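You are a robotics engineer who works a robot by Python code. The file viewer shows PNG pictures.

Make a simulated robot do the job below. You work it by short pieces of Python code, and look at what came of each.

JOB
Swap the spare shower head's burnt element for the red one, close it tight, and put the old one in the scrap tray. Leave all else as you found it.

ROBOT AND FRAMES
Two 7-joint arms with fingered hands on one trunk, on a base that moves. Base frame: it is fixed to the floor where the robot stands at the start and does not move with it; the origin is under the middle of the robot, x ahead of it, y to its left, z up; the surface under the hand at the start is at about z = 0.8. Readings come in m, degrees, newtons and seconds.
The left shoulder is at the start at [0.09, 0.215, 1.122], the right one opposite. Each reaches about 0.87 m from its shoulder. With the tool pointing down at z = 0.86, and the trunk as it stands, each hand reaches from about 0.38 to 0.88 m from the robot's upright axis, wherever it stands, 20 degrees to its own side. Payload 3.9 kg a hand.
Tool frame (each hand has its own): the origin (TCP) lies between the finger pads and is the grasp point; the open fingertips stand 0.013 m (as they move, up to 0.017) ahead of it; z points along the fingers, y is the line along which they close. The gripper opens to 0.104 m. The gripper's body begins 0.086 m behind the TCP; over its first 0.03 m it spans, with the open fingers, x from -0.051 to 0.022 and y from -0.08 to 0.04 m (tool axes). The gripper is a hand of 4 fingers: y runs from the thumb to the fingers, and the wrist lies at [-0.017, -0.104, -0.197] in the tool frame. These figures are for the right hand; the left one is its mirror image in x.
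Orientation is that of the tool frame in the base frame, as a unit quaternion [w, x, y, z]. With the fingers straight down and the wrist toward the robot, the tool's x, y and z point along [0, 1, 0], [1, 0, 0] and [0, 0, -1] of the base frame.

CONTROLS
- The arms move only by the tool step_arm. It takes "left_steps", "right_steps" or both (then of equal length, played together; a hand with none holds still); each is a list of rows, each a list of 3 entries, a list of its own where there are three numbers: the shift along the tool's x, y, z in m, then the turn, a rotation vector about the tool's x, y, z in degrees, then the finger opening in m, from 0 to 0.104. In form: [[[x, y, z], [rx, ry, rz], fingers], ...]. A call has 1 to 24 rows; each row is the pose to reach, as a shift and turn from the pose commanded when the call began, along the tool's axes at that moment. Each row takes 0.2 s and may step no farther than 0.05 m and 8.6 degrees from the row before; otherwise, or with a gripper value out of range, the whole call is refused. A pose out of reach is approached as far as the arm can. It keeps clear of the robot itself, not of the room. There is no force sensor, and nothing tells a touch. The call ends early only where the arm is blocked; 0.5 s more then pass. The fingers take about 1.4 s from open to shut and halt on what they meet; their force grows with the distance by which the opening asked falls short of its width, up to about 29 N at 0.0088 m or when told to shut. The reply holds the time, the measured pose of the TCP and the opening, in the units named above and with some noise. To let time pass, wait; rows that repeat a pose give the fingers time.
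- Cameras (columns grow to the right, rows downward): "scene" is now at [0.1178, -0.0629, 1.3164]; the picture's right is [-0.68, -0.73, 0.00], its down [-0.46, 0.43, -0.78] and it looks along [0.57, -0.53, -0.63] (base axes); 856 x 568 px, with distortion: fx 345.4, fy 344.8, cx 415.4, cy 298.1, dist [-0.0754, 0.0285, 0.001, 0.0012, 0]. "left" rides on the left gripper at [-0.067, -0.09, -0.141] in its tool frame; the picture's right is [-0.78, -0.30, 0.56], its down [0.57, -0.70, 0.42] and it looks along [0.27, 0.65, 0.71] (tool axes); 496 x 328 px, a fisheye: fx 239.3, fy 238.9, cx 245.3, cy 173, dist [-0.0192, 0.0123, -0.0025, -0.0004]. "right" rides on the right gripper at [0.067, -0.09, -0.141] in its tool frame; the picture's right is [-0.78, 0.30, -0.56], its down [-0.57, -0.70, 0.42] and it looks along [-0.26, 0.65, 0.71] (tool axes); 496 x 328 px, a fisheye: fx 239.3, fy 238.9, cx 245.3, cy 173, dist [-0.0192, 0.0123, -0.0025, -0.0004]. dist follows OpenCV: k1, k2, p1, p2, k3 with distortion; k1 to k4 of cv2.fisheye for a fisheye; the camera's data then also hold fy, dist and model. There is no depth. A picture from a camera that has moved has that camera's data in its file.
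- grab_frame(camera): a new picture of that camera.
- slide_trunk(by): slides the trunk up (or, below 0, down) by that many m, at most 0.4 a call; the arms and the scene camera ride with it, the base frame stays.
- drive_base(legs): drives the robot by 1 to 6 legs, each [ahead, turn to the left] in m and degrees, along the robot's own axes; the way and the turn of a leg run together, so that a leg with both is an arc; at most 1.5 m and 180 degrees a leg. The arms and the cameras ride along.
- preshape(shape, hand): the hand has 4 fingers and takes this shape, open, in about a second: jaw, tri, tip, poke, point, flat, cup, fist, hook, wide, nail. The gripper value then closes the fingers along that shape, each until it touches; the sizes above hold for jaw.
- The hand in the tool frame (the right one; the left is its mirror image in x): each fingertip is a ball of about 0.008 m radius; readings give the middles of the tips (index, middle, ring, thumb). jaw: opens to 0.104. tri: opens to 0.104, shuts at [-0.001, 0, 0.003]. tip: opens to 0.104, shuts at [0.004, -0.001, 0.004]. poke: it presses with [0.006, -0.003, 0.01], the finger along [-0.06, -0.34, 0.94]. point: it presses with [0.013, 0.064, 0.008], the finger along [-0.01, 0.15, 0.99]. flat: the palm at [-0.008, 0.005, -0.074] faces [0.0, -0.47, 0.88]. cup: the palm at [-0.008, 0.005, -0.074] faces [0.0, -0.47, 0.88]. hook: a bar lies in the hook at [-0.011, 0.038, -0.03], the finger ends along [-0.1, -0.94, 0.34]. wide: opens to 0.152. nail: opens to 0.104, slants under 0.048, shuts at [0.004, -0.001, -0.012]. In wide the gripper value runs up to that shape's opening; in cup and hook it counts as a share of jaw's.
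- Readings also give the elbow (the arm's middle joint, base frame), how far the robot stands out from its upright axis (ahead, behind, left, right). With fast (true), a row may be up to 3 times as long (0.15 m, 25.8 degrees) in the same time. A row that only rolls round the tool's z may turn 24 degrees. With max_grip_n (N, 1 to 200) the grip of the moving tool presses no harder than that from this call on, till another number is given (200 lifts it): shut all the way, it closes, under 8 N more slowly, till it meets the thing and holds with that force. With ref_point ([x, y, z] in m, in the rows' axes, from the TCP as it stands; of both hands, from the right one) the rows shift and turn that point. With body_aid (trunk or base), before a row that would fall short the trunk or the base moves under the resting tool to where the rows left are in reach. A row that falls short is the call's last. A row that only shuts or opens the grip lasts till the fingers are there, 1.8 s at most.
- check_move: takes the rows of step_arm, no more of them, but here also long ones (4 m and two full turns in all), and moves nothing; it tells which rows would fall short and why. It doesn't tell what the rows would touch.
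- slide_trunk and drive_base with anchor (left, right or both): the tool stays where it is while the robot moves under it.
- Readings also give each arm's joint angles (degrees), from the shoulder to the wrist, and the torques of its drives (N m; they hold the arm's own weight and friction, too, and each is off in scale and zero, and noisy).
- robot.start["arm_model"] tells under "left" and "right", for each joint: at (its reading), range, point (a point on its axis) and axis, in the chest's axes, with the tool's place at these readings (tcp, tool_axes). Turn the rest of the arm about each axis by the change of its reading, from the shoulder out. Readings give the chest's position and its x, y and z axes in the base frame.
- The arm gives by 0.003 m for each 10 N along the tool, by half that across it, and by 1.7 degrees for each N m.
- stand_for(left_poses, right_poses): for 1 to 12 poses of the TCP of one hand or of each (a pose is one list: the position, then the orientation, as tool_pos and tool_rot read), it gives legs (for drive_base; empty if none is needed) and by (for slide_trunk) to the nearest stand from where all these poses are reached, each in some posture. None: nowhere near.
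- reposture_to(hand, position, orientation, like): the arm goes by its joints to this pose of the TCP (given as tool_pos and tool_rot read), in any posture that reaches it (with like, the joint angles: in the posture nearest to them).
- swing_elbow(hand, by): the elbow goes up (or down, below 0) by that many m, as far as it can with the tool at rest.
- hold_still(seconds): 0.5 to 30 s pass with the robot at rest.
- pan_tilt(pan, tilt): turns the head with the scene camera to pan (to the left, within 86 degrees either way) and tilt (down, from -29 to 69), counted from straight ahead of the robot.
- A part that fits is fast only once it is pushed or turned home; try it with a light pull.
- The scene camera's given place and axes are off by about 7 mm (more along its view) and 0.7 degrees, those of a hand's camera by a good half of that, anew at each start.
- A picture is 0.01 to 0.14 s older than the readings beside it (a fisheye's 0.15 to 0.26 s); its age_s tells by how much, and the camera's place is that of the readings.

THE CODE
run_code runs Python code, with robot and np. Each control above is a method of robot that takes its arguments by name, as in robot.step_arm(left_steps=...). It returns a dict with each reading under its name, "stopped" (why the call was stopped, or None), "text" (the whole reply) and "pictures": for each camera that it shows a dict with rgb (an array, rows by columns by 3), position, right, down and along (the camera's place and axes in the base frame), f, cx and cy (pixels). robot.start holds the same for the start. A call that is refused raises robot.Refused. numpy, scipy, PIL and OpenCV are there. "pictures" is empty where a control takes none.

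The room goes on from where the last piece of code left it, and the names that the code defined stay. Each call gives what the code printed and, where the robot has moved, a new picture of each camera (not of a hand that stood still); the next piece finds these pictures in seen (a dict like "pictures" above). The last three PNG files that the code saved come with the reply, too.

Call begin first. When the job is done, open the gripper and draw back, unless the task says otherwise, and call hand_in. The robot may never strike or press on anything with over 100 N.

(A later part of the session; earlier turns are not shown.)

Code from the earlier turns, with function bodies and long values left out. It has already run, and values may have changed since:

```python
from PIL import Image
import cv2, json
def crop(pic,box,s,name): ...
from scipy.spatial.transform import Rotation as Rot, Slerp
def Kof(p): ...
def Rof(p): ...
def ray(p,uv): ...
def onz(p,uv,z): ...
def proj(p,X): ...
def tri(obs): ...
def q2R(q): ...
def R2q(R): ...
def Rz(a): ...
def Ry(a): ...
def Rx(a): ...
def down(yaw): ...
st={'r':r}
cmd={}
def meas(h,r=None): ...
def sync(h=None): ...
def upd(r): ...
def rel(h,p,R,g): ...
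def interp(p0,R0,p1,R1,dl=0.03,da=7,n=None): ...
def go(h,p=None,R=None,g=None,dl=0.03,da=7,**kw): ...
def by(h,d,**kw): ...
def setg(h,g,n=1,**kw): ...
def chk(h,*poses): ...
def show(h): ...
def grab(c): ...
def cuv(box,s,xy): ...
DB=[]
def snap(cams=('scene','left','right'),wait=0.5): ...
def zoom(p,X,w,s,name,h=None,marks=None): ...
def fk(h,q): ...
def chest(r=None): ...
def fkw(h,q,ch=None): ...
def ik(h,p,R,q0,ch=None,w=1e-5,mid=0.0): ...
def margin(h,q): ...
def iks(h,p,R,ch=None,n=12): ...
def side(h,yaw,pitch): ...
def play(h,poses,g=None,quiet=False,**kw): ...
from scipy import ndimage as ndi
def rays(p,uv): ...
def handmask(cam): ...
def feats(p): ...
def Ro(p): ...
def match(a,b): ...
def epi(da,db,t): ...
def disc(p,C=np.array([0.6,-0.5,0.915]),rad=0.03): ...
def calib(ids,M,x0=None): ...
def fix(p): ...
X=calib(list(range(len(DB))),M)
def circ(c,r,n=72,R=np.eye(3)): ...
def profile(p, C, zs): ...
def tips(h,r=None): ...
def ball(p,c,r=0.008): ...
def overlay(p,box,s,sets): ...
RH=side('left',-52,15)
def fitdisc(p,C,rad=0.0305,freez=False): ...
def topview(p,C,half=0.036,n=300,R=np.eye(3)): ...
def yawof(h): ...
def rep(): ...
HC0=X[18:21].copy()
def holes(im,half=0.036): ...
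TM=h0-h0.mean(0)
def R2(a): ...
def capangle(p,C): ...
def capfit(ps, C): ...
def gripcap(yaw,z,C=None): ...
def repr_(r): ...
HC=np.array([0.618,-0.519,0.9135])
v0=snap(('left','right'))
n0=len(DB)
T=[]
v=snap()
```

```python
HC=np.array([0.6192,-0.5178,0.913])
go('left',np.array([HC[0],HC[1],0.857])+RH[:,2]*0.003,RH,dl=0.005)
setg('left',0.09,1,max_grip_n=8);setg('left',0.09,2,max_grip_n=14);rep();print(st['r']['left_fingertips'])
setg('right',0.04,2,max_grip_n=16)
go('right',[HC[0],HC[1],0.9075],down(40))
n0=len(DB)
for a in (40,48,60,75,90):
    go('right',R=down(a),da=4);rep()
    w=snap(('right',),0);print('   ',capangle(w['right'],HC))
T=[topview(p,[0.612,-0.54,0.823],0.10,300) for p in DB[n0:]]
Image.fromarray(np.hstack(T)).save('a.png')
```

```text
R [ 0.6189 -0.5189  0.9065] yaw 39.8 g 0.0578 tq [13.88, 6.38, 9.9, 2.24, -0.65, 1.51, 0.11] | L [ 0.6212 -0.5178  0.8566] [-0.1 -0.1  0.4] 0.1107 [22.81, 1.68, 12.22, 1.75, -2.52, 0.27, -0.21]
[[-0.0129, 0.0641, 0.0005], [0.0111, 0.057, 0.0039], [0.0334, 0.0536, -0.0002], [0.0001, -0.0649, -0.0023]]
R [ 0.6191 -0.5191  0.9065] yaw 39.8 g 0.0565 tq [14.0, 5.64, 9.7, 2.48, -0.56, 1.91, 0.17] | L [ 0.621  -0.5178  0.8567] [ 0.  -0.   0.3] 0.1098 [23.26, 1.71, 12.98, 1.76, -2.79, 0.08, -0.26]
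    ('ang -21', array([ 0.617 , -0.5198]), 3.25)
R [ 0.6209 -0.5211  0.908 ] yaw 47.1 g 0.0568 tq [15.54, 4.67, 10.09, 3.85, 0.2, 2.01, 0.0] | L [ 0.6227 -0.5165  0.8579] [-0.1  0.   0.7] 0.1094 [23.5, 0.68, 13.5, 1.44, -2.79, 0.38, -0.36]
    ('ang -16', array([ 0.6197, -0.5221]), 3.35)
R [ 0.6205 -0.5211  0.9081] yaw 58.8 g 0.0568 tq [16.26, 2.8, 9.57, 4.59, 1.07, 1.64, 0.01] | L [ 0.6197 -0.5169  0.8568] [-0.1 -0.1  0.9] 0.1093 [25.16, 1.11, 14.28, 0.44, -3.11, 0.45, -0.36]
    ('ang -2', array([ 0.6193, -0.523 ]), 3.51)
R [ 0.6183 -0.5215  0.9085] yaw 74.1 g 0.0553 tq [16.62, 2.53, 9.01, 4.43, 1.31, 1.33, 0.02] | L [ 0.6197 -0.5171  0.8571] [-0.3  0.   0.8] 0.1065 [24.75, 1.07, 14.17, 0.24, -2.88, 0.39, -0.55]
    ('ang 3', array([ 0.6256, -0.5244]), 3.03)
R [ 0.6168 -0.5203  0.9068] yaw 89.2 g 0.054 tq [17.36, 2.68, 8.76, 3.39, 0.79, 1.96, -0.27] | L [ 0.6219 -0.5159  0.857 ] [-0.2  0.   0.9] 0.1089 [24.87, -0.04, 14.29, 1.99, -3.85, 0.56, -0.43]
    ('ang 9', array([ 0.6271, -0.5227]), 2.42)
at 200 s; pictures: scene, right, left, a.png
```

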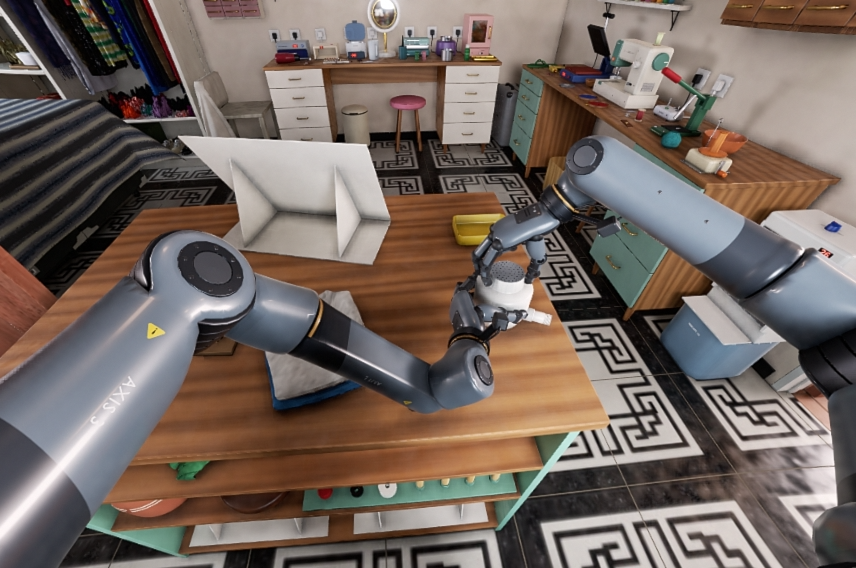

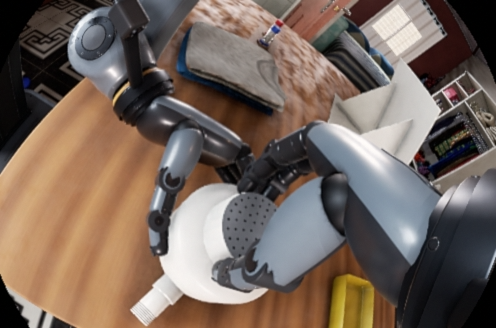

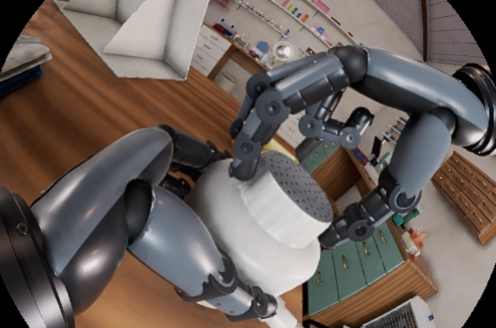

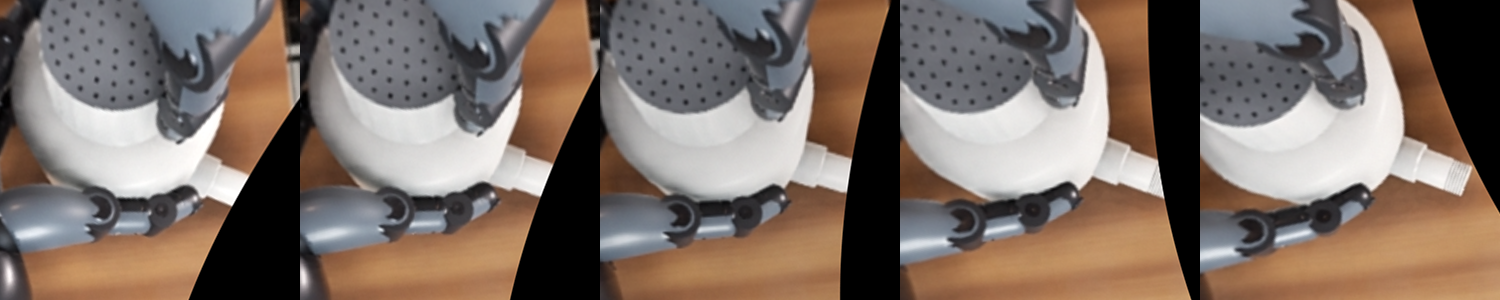

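```python
go('left',cmd['left'][0]-RH[:,2]*0.003,dl=0.003);rep()
setg('right',0.092,1);rep()
go('right',[HC[0],HC[1],0.95],dl=0.02)
go('right',[0.62,-0.585,0.99],down(30),da=8)
v=snap();rep()
(c,res),an=capfit([v['left'],v['right']],HC);print(c,res,an,st['r']['left_fingertips'])
print('centre in tool',meas('left')[1].T@(np.array([c[0],c[1],0.857])-meas('left')[0]))
Image.fromarray(np.hstack([topview(v['right'],[HC0[0],HC0[1],0.857],0.14,700),topview(v['right'],[HC0[0],HC0[1],0.823],0.14,700)])).save('a.png')
zoom(fix(v['left']),c-[0,0,0.02],80,6,'b.png',marks=circ(c,X[21]))
```

```text
R [ 0.6164 -0.5198  0.907 ] yaw 89.3 g 0.054 tq [16.69, 3.4, 8.87, 2.74, 0.52, 2.17, -0.41] | L [ 0.6212 -0.5156  0.8571] [-0.3  0.1  1. ] 0.1084 [24.71, 0.17, 13.73, 2.77, -4.03, 0.43, -0.42]
R [ 0.6188 -0.5179  0.9077] yaw 90.1 g 0.0911 tq [16.12, 8.06, 9.3, 1.68, -0.19, 0.47, -0.02] | L [ 0.6193 -0.5178  0.8573] [ 0.  -0.1  0.1] 0.103 [22.17, 4.65, 11.03, 0.36, -1.38, -0.46, -0.06]
R [ 0.6205 -0.586   0.9896] yaw 30.2 g 0.0912 tq [13.04, 7.62, 9.38, -0.7, -0.93, 0.71, -0.08] | L [ 0.6192 -0.5177  0.8573] [ 0.  -0.1  0.1] 0.1023 [23.11, 4.82, 10.73, 0.47, -1.07, -0.44, -0.08]
[ 0.6232 -0.5252  0.9142] [0.0015, 0.0015] [('ang 8', 2.0), ('ang 8', 2.19)] [[-0.012, 0.056, 0.0038], [0.0104, 0.0531, 0.0045], [0.0343, 0.05, 0.0016], [-0.0006, -0.0602, 0.0014]]
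centre in tool [-0.0019 -0.0014  0.0082]
b.png pic 105 box (198, 123) s 6
at 206 s; pictures: scene, right, left, a.png, b.png
```

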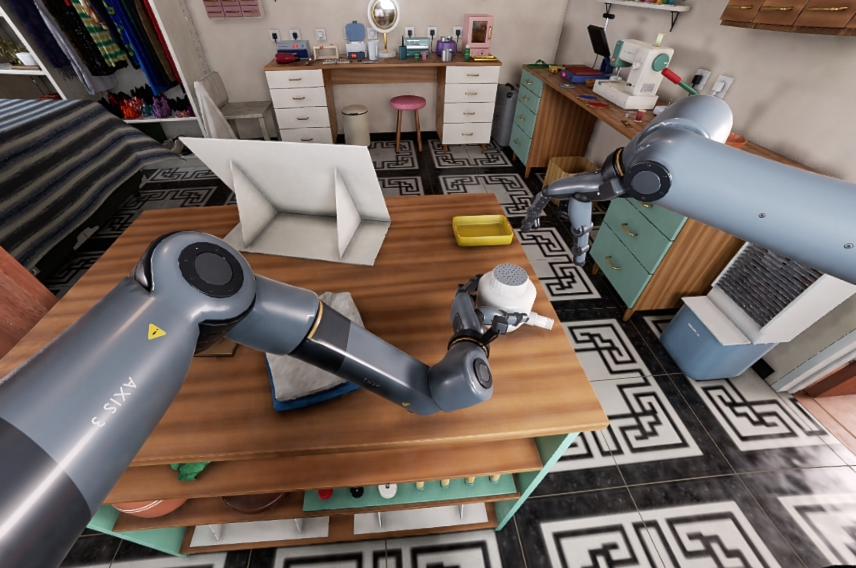

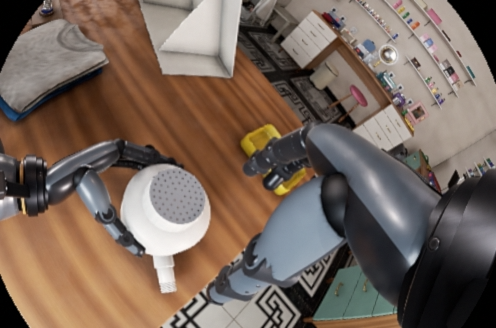

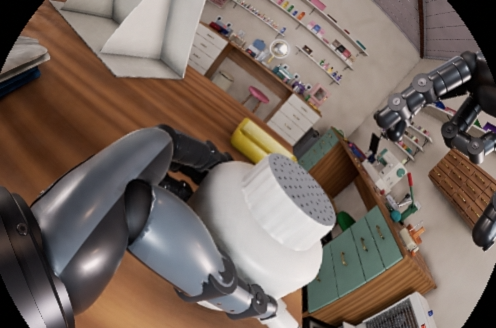

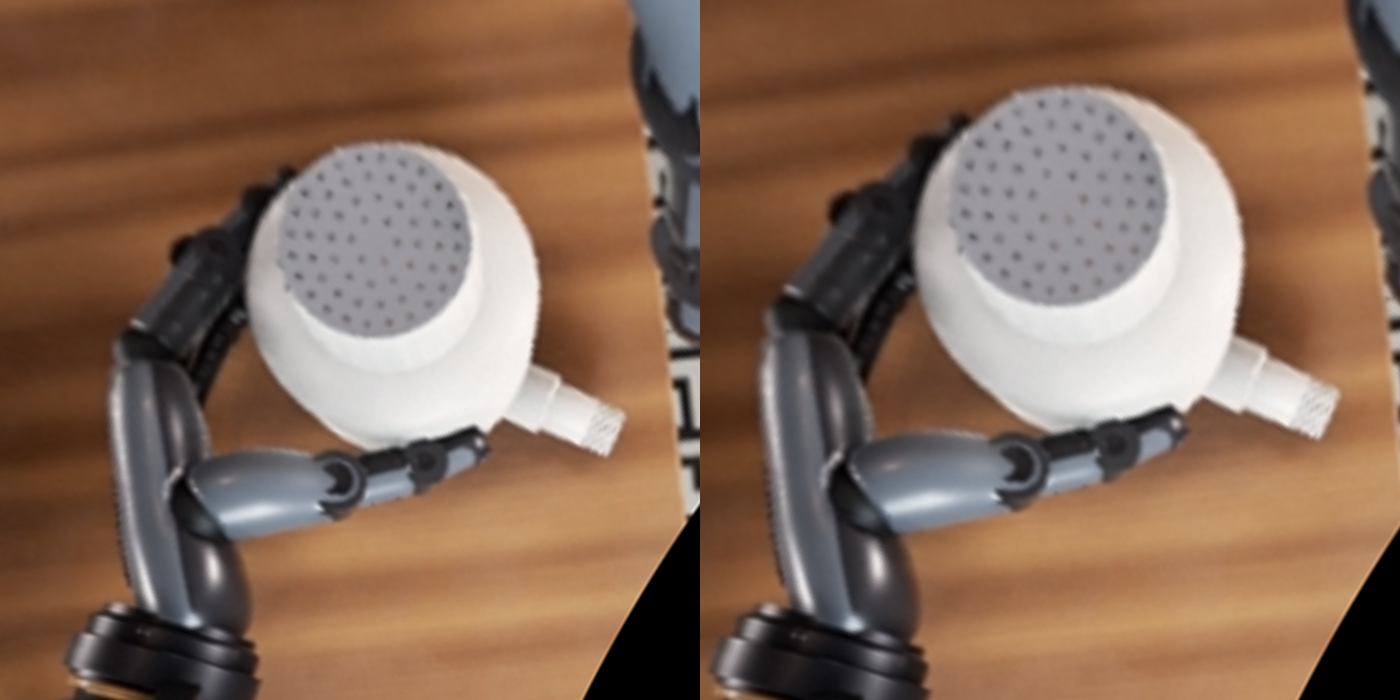

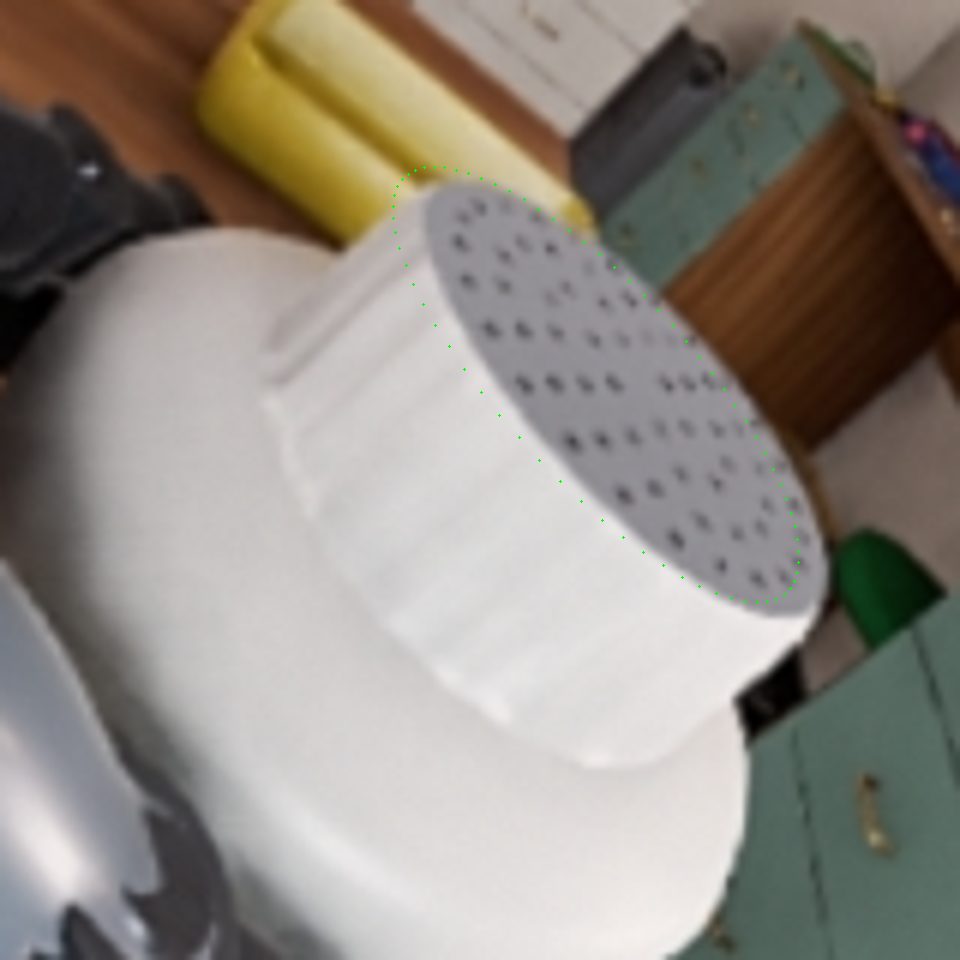

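```python
def capangle(p,C):
    n=480;half=0.052;im=topview(p,C,half,n);g=im.astype(np.float32).mean(2);mm=2*half*1000/(n-1)
    bg=ndi.gaussian_filter(g,1.8/mm)+1;d=np.clip((bg-1-ndi.gaussian_filter(g,0.55/mm))/bg,-0.06,0.08)
    flat=np.abs(ndi.gaussian_gradient_magnitude(g,1.8/mm)/bg/mm)<0.035
    d=(d*flat).astype(np.float32);best=(-1,)
    for a in np.arange(-30,30,1.0):
        q=TM@R2(a).T;k=np.zeros((261,261),np.float32)
        k[np.round(130-q[:,0]*1000/mm).astype(int),np.round(130-q[:,1]*1000/mm).astype(int)]=1
        c=cv2.matchTemplate(d,k,cv2.TM_CCORR);_,mv,_,ml=cv2.minMaxLoc(c)
        if mv>best[0]: best=(mv,a,half-(ml[1]+130)*mm/1000,half-(ml[0]+130)*mm/1000)
    return 'ang %.0f'%best[1],np.array([C[0]+best[2],C[1]+best[3]]),round(best[0],2)
print(capfit([v['left'],v['right']],[0.626,-0.531,0.914]))
for p in DB[n0:n0+5]: print(capangle(p,[0.622,-0.522,0.914]))
Image.fromarray(np.hstack([topview(p,[0.622,-0.522,0.914],0.045,300) for p in DB[n0:n0+5]])).save('a.png')
```

```text
((array([ 0.6243, -0.5303,  0.9143]), [0.0015, 0.0015]), [('ang 8', 4.47), ('ang 8', 4.8)])
('ang -20', array([ 0.6162, -0.5204]), 3.26)
('ang -16', array([ 0.6191, -0.5225]), 3.5)
('ang -3', array([ 0.6184, -0.5232]), 3.51)
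('ang 4', array([ 0.6247, -0.5251]), 3.03)
('ang 9', array([ 0.6267, -0.523 ]), 2.38)
at 206 s; pictures: a.png
```

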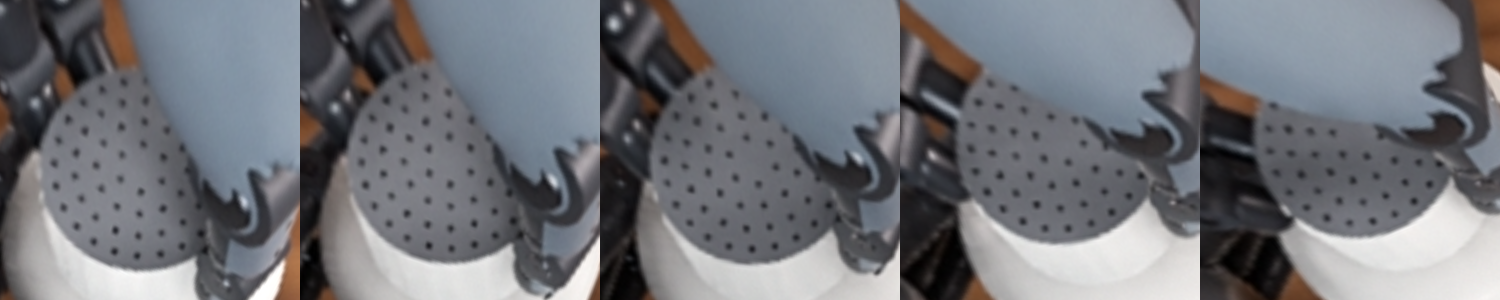

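```python
setg('left',0.135,1)
v=snap(('left','right'));(c,res),an=capfit([v['left'],v['right']],[0.625,-0.531,0.914]);print(c,res,an)
go('left',np.array([HC0[0],HC0[1],0.858])-RH[:,2]*0.006,RH,dl=0.008);show('left')
go('right',[c[0],c[1],0.95],down(15))
go('right',[c[0],c[1],0.907],g=0.088,dl=0.015)
setg('right',0.05,1,max_grip_n=8);setg('right',0.04,2,max_grip_n=16);rep()
by('right',[0,0,0.004],dl=0.004)
go('right',[HC0[0],HC0[1],0.911],down(30),dl=0.005,da=3);rep()
go('right',[HC0[0],HC0[1],0.906],dl=0.003);rep()
setg('right',0.09,1)
v=snap();(c,res),an=capfit([v['left'],v['right']],[HC0[0],HC0[1],0.914]);print(c,res,an)
print('centre in tool',meas('left')[1].T@(np.array([c[0],c[1],0.857])-meas('left')[0]))
Image.fromarray(np.hstack([topview(v['right'],[HC0[0],HC0[1],0.823],0.14,600),topview(v['scene'],[HC0[0],HC0[1],0.823],0.14,600)])).save('a.png')
```

```text
[ 0.6243 -0.531   0.9143] [0.0014, 0.0014] [('ang 7', 4.64), ('ang 6', 4.8)]
left pos [ 0.6057 -0.5076  0.8605] err(mm) [ 0.  -1.7  0.9] rot err [ 0.1 -0.   0. ] grip 0.1359 q [93.5, 15.0, -122.1, 92.1, -3.7, -69.7, -140.8] elb [0.3648, -0.1493, 1.1122]
R [ 0.6248 -0.5313  0.9044] yaw 15.0 g 0.0576 tq [13.5, 7.3, 9.66, 0.72, -1.38, 0.71, 0.04] | L [ 0.6054 -0.5079  0.86  ] [ 0.2 -0.1 -0.1] 0.1359 [22.64, 4.94, 11.1, 0.51, -1.21, -0.54, -0.03]
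R [ 0.6098 -0.5098  0.9111] yaw 30.1 g 0.0574 tq [15.64, 7.17, 11.01, 0.5, -1.34, 1.07, -0.01] | L [ 0.605  -0.5053  0.8591] [ 0.3 -0.  -0.2] 0.1359 [22.73, 5.09, 11.24, 0.57, -1.22, -0.57, -0.01]
R [ 0.6107 -0.5118  0.9061] yaw 29.9 g 0.0574 tq [14.85, 7.24, 11.09, 1.07, -1.48, 1.06, 0.02] | L [ 0.6052 -0.5053  0.859 ] [ 0.3 -0.  -0.2] 0.1359 [22.81, 4.93, 11.07, 0.54, -1.23, -0.6, -0.02]
[ 0.6075 -0.5099  0.9157] [0.0008, 0.0008] [('ang 22', 4.59), ('ang 23', 3.17)]
centre in tool [ 0.0008 -0.0007  0.0059]
at 219 s; pictures: scene, right, left, a.png
```

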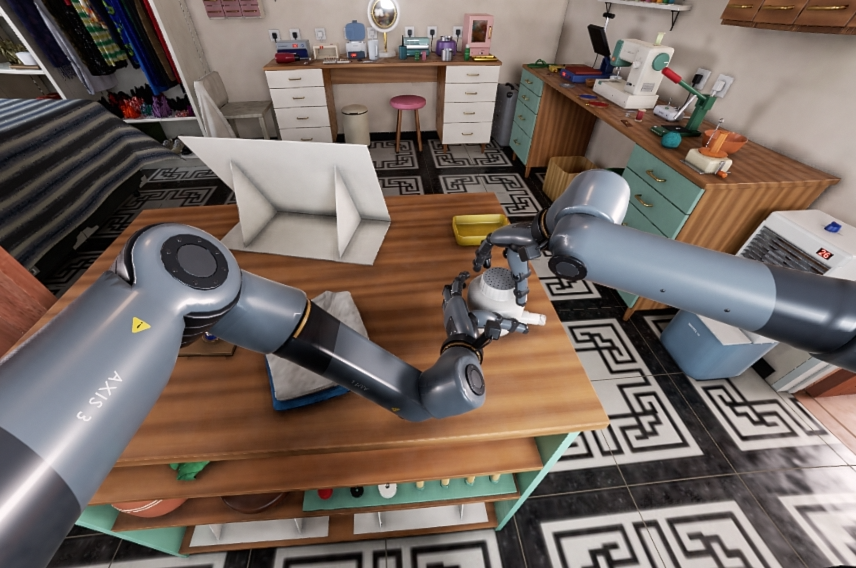

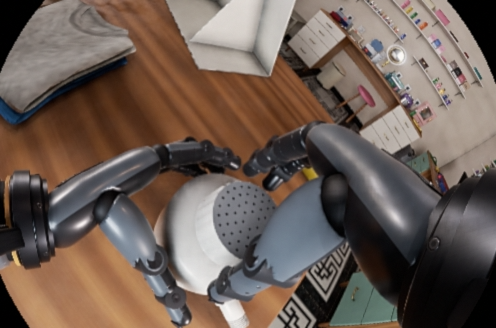

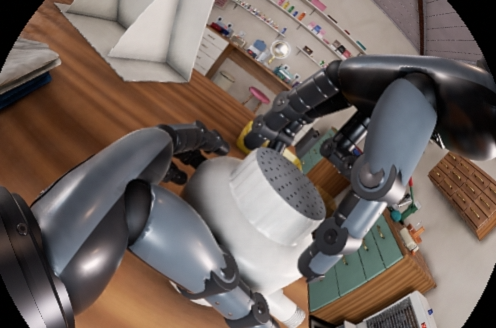

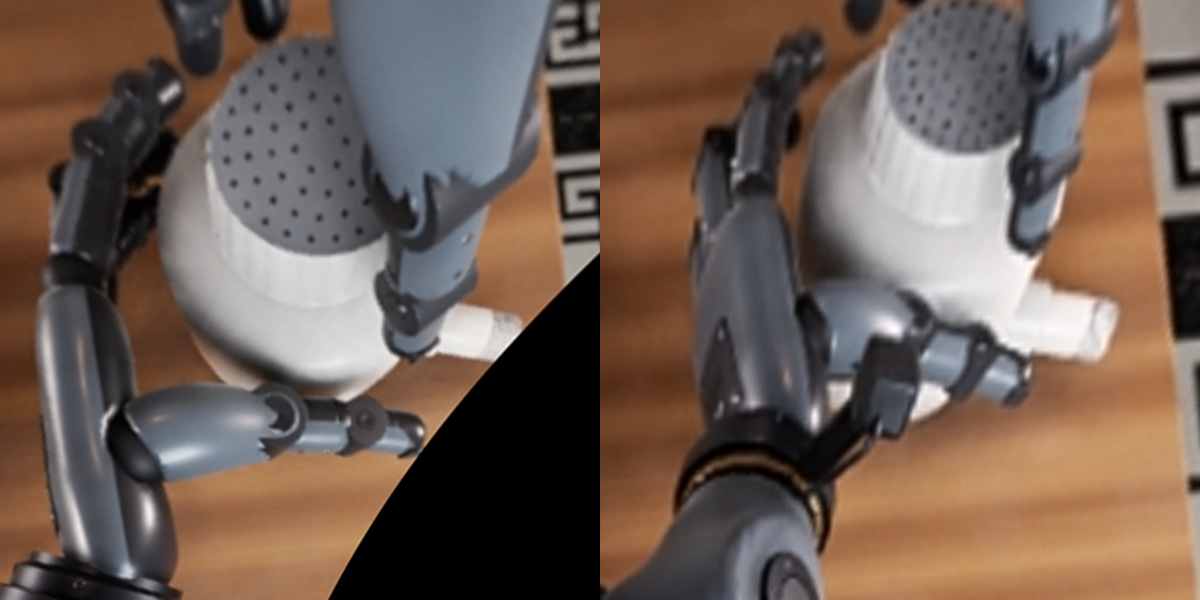

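```python
def lcen(c): return meas('left')[1].T@(np.array([c[0],c[1],0.857])-meas('left')[0])
def look(C):
    v=snap(('left','right'));(c,res),an=capfit([v['left'],v['right']],C);print('cap',c,res,an,'in L tool',lcen(c));return c,v
go('left',np.array([c[0],c[1],0.857])-RH[:,2]*0.002,RH,dl=0.004)
setg('left',0.09,1,max_grip_n=7);setg('left',0.09,2,max_grip_n=15);print(st['r']['left_fingertips'])
go('right',[c[0],c[1],0.907],down(0),g=0.09,da=8)
c,v=look(c)
def stroke(c,y0,y1,z,F=18,dz=0.0,steps=3,da=4):
    go('right',[c[0],c[1],z],down(y0),g=0.09,da=8)
    setg('right',0.05,1,max_grip_n=7);setg('right',0.04,2,max_grip_n=F);rep()
    for k in range(1,steps+1):
        go('right',[c[0],c[1],z+dz*k/steps],down(y0+(y1-y0)*k/steps),da=da);rep()
        w=snap(('right',),0);print('   ',capangle(w['right'],c))
stroke(c,0,75,0.907,steps=5)
```

```text
[[-0.0108, 0.0456, 0.0041], [0.0112, 0.045, 0.0043], [0.0338, 0.041, 0.0007], [-0.0005, -0.0602, 0.001]]
cap [ 0.6133 -0.5338  0.9155] [0.0, 0.0] [('ang -14', 0.89), ('ang -18', 1.0)] in L tool [-0.0051 -0.0097  0.0239]
R [ 0.615  -0.5347  0.9066] yaw -0.2 g 0.0587 tq [12.91, 6.65, 8.63, 1.02, -1.03, 0.05, -0.1] | L [ 0.6049 -0.5085  0.8572] [ 0.1 -0.   0. ] 0.0811 [22.36, 4.83, 10.82, 0.1, -0.87, -0.63, -0.02]
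R [ 0.6149 -0.5351  0.9064] yaw 14.5 g 0.0587 tq [13.11, 7.3, 9.86, 1.98, -0.98, 0.86, -0.02] | L [ 0.6058 -0.5083  0.8563] [ 0.1 -0.2  0.1] 0.0811 [23.7, 4.87, 11.76, -0.13, -1.53, -0.42, 0.01]
    ('ang 1', array([ 0.6145, -0.5372]), 3.36)
R [ 0.6137 -0.5345  0.906 ] yaw 29.8 g 0.0586 tq [14.29, 6.3, 9.52, 1.6, -0.72, 0.99, -0.1] | L [ 0.6057 -0.5082  0.8564] [ 0.1 -0.2  0.1] 0.0899 [23.37, 4.3, 12.4, -0.43, -1.39, -0.53, -0.06]
    ('ang 16', array([ 0.615 , -0.5363]), 3.06)
R [ 0.6153 -0.5344  0.9062] yaw 44.8 g 0.0585 tq [13.85, 5.54, 9.5, 1.67, -0.15, 1.01, -0.03] | L [ 0.6059 -0.508   0.8563] [ 0.1 -0.1  0.2] 0.0813 [24.0, 4.34, 12.26, 0.39, -1.74, -0.42, -0.13]
    ('ang -28', array([ 0.615 , -0.5341]), 3.24)
R [ 0.6142 -0.5342  0.9065] yaw 59.6 g 0.0585 tq [13.71, 6.94, 9.49, 1.54, 0.07, 0.69, -0.06] | L [ 0.6058 -0.5082  0.8561] [ 0.1 -0.1  0.2] 0.0901 [24.27, 5.0, 12.04, -0.16, -1.76, -0.39, -0.04]
    ('ang -15', array([ 0.6141, -0.5352]), 3.34)
R [ 0.6142 -0.5341  0.9065] yaw 74.7 g 0.0588 tq [15.07, 6.01, 8.98, 2.3, 0.49, 0.39, -0.04] | L [ 0.6056 -0.5081  0.8562] [ 0.1 -0.1  0.2] 0.0901 [23.71, 4.87, 12.39, 0.24, -1.71, -0.57, -0.06]
    ('ang -1', array([ 0.6154, -0.5333]), 3.37)
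at 233 s; pictures: scene, right, left
```

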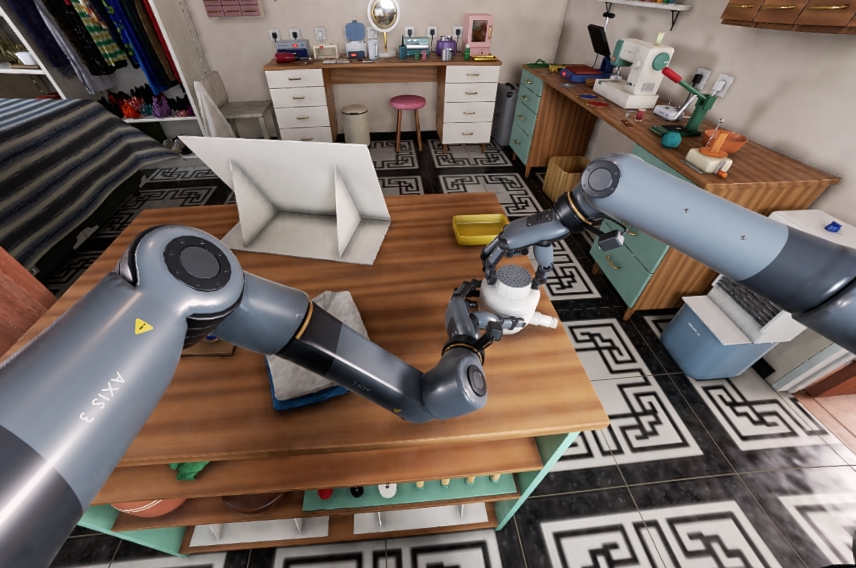

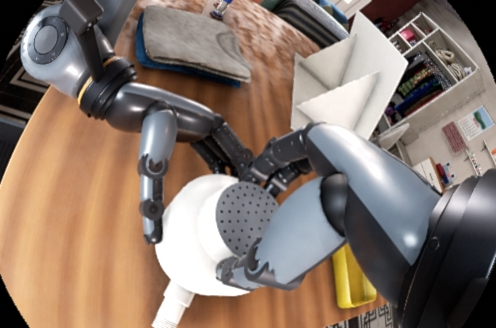

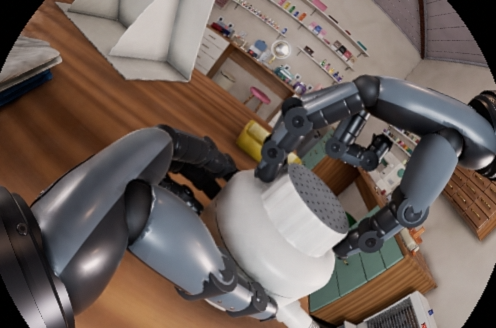

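```python
def pipeangle(p,c,show_=None):
    im=topview(p,[c[0],c[1],0.823],0.12,480).astype(float);sat=(im.max(2)-im.min(2))/np.maximum(im.max(2),1);wh=(sat<0.2)&(im.mean(2)>150)
    A=np.arange(-170,-30,0.5);sc=[]
    for a in A:
        rr,tt=np.meshgrid(np.linspace(0.080,0.098,10),np.linspace(-0.011,0.011,23));ca,sa=np.cos(np.radians(a)),np.sin(np.radians(a))
        x=rr*ca-tt*sa;y=rr*sa+tt*ca
        sc.append(ndi.map_coordinates(wh.astype(float),[(0.12-x)/0.24*479,(0.12-y)/0.24*479],order=1).mean())
    sc=np.array(sc);k=sc>sc.max()-0.03;return round(float(A[k].mean()),1),round(float(sc.max()),2)
w=snap(('scene',));print('pipe',pipeangle(w['scene'],[0.6148,-0.534]),'start',pipeangle(DB[19],HC0),pipeangle(DB[14],HC0))
setg('left',0.13,1)
go('right',[0.6148,-0.534,0.910],dl=0.004)
go('right',[HC0[0],HC0[1],0.910],dl=0.005);go('right',[HC0[0],HC0[1],0.9055],dl=0.003);rep()
c,v=look([HC0[0],HC0[1],0.916]);w=snap(('scene',),0);print('pipe',pipeangle(w['scene'],c))
```

```text
pipe (-107.0, 1.0) start (-64.1, 1.0) (-103.0, 0.98)
R [ 0.6094 -0.5098  0.907 ] yaw 74.8 g 0.0588 tq [16.4, 8.36, 10.44, 0.59, -0.49, 0.76, 0.03] | L [ 0.6058 -0.5081  0.8582] [0.2 0.1 0. ] 0.1332 [22.55, 4.48, 11.12, 0.02, -1.24, -0.6, 0.0]
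cap [ 0.6093 -0.5094  0.9146] [0.0007, 0.0007] [('ang 1', 3.92), ('ang 1', 3.23)] in L tool [0.0002 0.002  0.0034]
pipe (-106.5, 1.0)
at 239 s; pictures: scene, right, left
```

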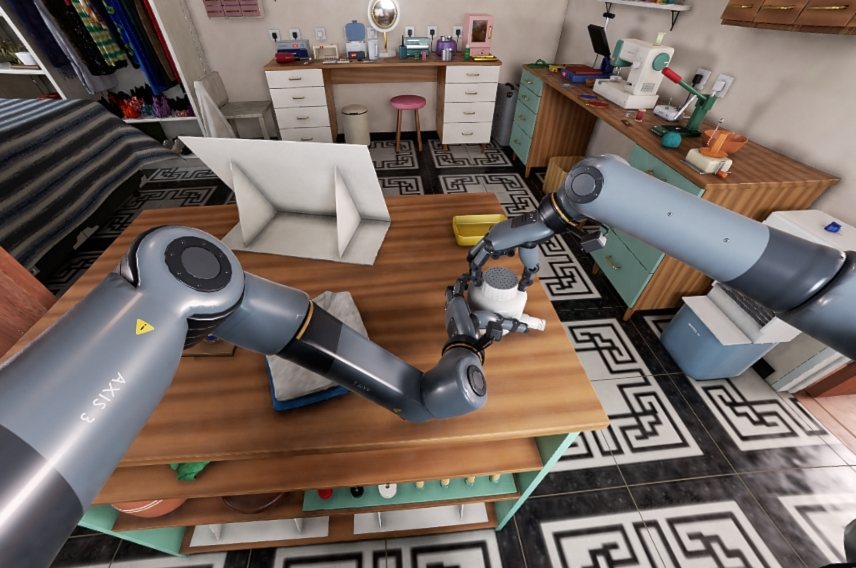

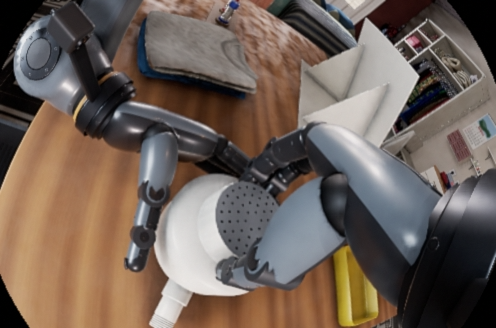

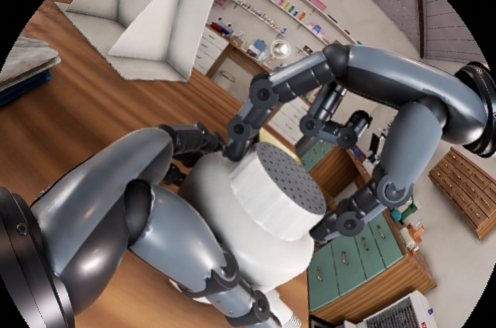

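```python
for g in (0.116,0.110,0.106,0.102):
    setg('left',g,2,max_grip_n=200);rep();print('    ',st['r']['left_fingertips'])
c,v=look([HC0[0],HC0[1],0.915]);w=snap(('scene',),0);print('pipe',pipeangle(w['scene'],c))
zoom(fix(w['scene']),c-[0,0,0.05],60,8,'a.png')
zoom(fix(v['left']),meas('left')[0]+RH[:,1]*0.05,60,8,'b.png')
```

```text
R [ 0.6096 -0.5105  0.9066] yaw 74.8 g 0.0588 tq [16.62, 7.12, 10.42, 1.0, -0.43, 1.08, 0.04] | L [ 0.6057 -0.5082  0.8582] [ 0.2 -0.1 -0.1] 0.1175 [22.45, 3.94, 11.52, 0.58, -1.42, -0.52, -0.09]
     [[-0.0129, 0.0668, -0.0006], [0.0113, 0.0659, -0.0003], [0.0347, 0.0656, -0.0033], [0.0002, -0.0651, -0.0023]]
R [ 0.6095 -0.5106  0.9066] yaw 74.8 g 0.0588 tq [16.5, 6.92, 10.64, 1.34, -0.12, 1.4, -0.01] | L [ 0.6065 -0.5063  0.8566] [-0.   0.   0.3] 0.109 [22.65, 2.9, 12.09, 1.53, -2.18, -0.08, -0.11]
     [[-0.0128, 0.0634, -0.0002], [0.0108, 0.0622, 0.0018], [0.0352, 0.0598, -0.0001], [0.0004, -0.0592, 0.0]]
R [ 0.6095 -0.511   0.9067] yaw 74.8 g 0.0584 tq [16.48, 6.64, 10.86, 1.75, -0.06, 1.54, 0.07] | L [ 0.6065 -0.5059  0.8568] [-0.   0.   0.3] 0.1069 [22.38, 2.48, 12.24, 1.39, -2.26, 0.04, -0.21]
     [[-0.0126, 0.0641, 0.0009], [0.0105, 0.0601, 0.0028], [0.0338, 0.0559, 0.0018], [0.0004, -0.0592, 0.0]]
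R [ 0.6098 -0.5106  0.9066] yaw 74.7 g 0.057 tq [16.08, 6.95, 10.9, 1.58, -0.08, 1.26, -0.03] | L [ 0.6064 -0.5076  0.8572] [-0.   0.   0.3] 0.0976 [23.03, 3.27, 12.08, 1.05, -1.85, -0.24, -0.08]
     [[-0.0134, 0.0608, 0.0012], [0.0111, 0.0583, 0.0023], [0.0352, 0.056, 0.0001], [0.0012, -0.0584, 0.0014]]
cap [ 0.6078 -0.5113  0.9162] [0.001, 0.001] [('ang 0', 4.58), ('ang 2', 3.25)] in L tool [-0.0009 -0.0013  0.0036]
pipe (-106.5, 0.98)
a.png pic 125 box (436, 238) s 8
b.png pic 123 box (159, 120) s 8
at 245 s; pictures: scene, left, a.png, b.png
```

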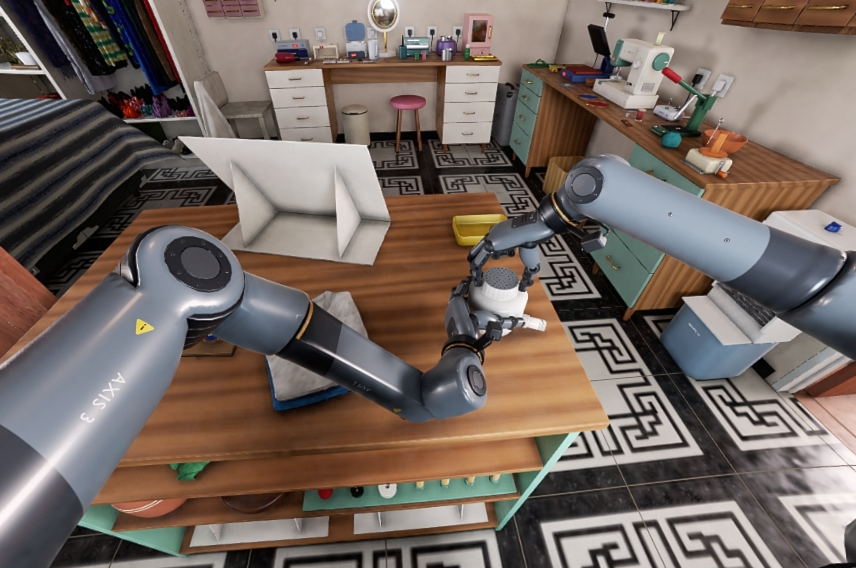

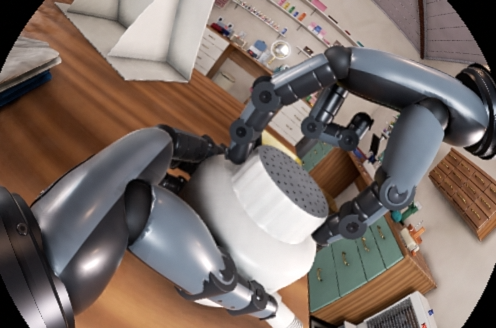

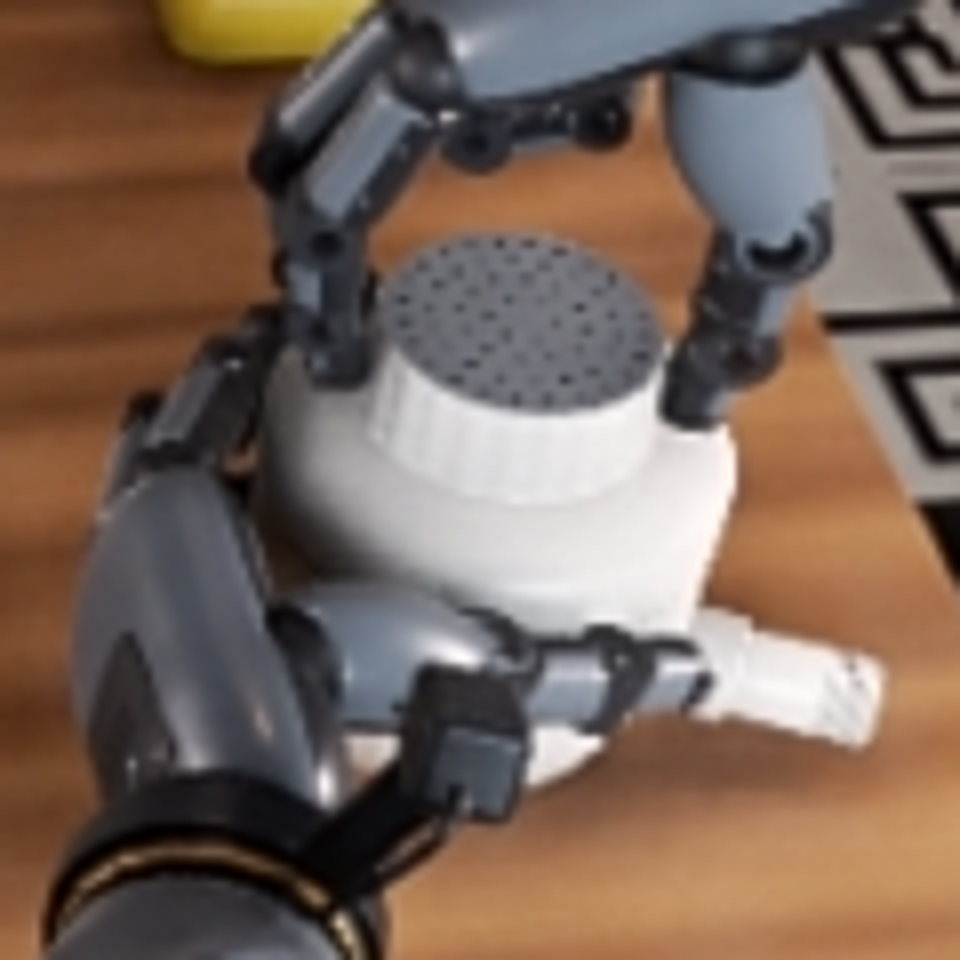

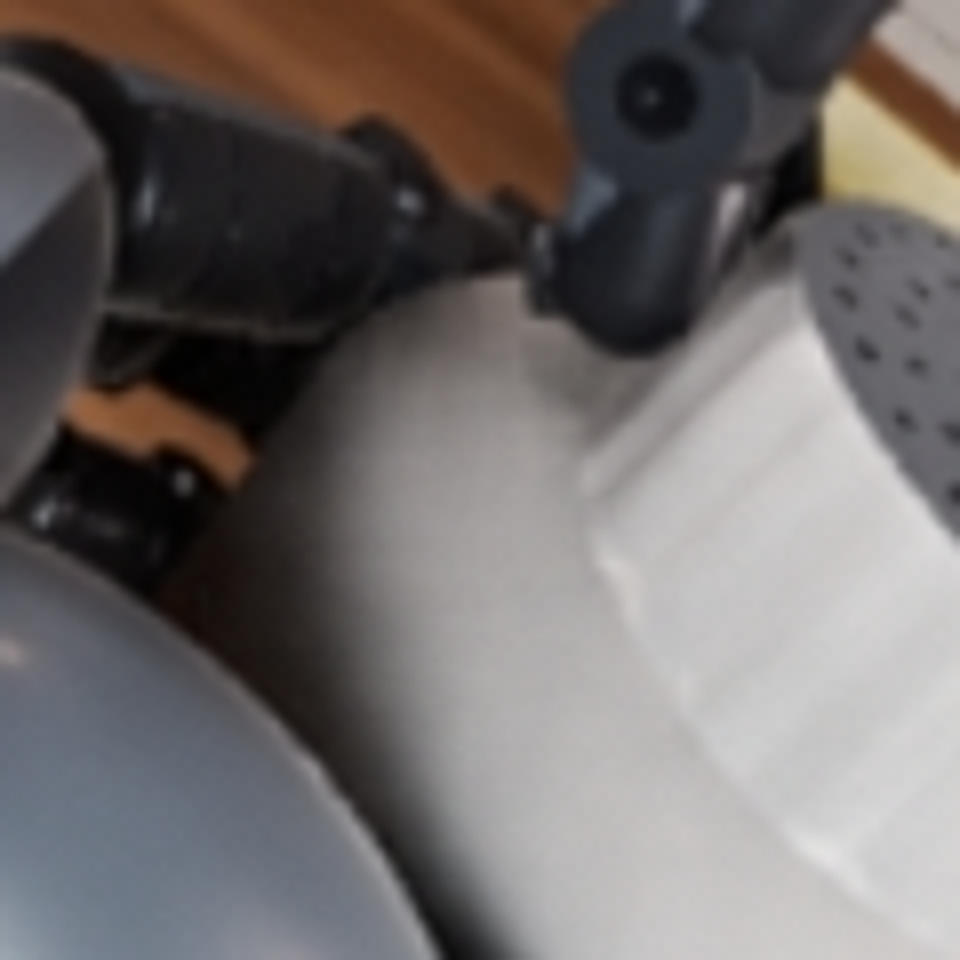

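```python
setg('right',0.092,1);rep()
c,v=look([HC0[0],HC0[1],0.915]);print(st['r']['left_fingertips'])
go('right',[c[0],c[1],0.907],down(0),da=8)
c,v=look(c);print(st['r']['left_fingertips']);rep()
```

```text
R [ 0.6098 -0.5107  0.9063] yaw 74.8 g 0.0913 tq [15.1, 8.05, 9.54, 0.65, -0.43, 0.62, 0.0] | L [ 0.6057 -0.5087  0.8565] [ 0.2 -0.1  0. ] 0.097 [22.55, 4.4, 11.67, 0.32, -1.15, -0.69, -0.04]
cap [ 0.6102 -0.5132  0.9145] [0.0003, 0.0003] [('ang 1', 4.32), ('ang 3', 2.98)] in L tool [-0.0021  0.0003  0.006 ]
[[-0.0133, 0.063, 0.0008], [0.0107, 0.0596, 0.0046], [0.0343, 0.055, 0.0004], [-0.0004, -0.0601, 0.0011]]
cap [ 0.5844 -0.5196  0.9283] [0.0024, 0.0024] [('ang 22', 0.8), ('ang 29', 0.55)] in L tool [ 0.0007 -0.0235 -0.0043]
[[-0.0123, 0.0576, 0.003], [0.0113, 0.059, 0.0038], [0.0344, 0.0574, -0.0001], [-0.0001, -0.0594, 0.0018]]
R [ 0.6094 -0.5123  0.9078] yaw -0.1 g 0.0909 tq [13.65, 6.86, 9.18, 1.11, -1.28, 0.29, -0.03] | L [ 0.6056 -0.5086  0.8566] [ 0.1 -0.   0. ] 0.1018 [22.88, 5.09, 11.37, 0.45, -1.21, -0.61, 0.01]
at 251 s; pictures: scene, right, left
```

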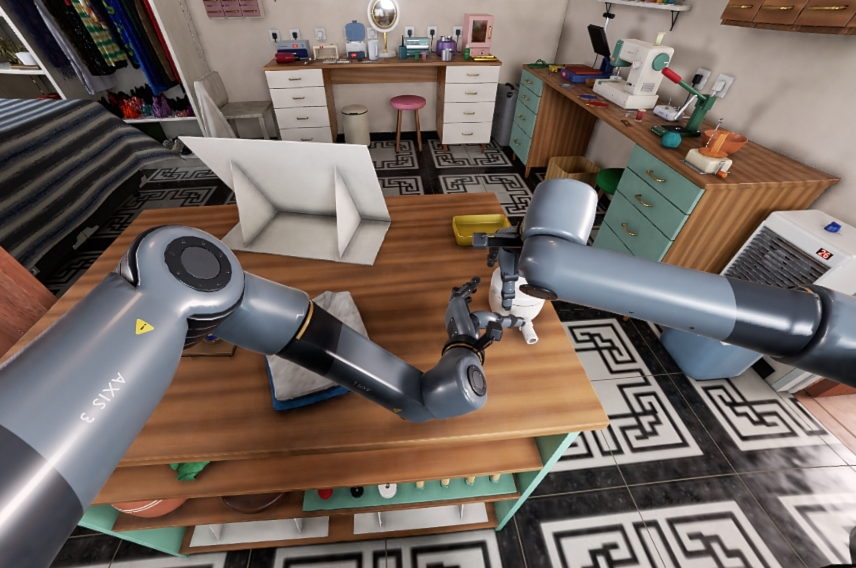

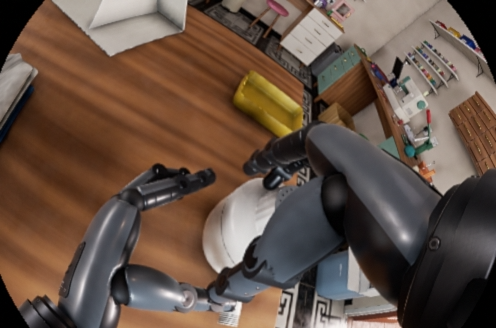

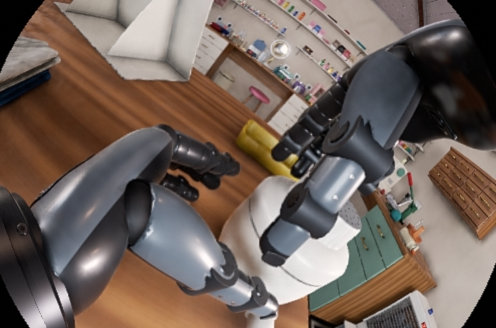

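```python
go('right',[0.61,-0.5123,0.97],dl=0.015)
go('right',[0.62,-0.62,1.0],down(30))
c,v=look([0.62,-0.55,0.915]);w=snap(('scene',),0);print('pipe',pipeangle(w['scene'],c),pipeangle(v['right'],c))
zoom(fix(w['scene']),c-[0,0,0.05],60,8,'a.png')
zoom(fix(v['left']),c-[0,0,0.04],90,6,'b.png')
```

```text
cap [ 0.6395 -0.5575  0.9154] [0.0001, 0.0001] [('ang -19', 3.01), ('ang -20', 4.8)] in L tool [-0.0158 -0.0035  0.0573]
pipe (-46.8, 1.0) (-170.0, 0.88)
a.png pic 132 box (458, 227) s 8
b.png pic 130 box (213, 136) s 6
at 255 s; pictures: scene, right, a.png, b.png
```

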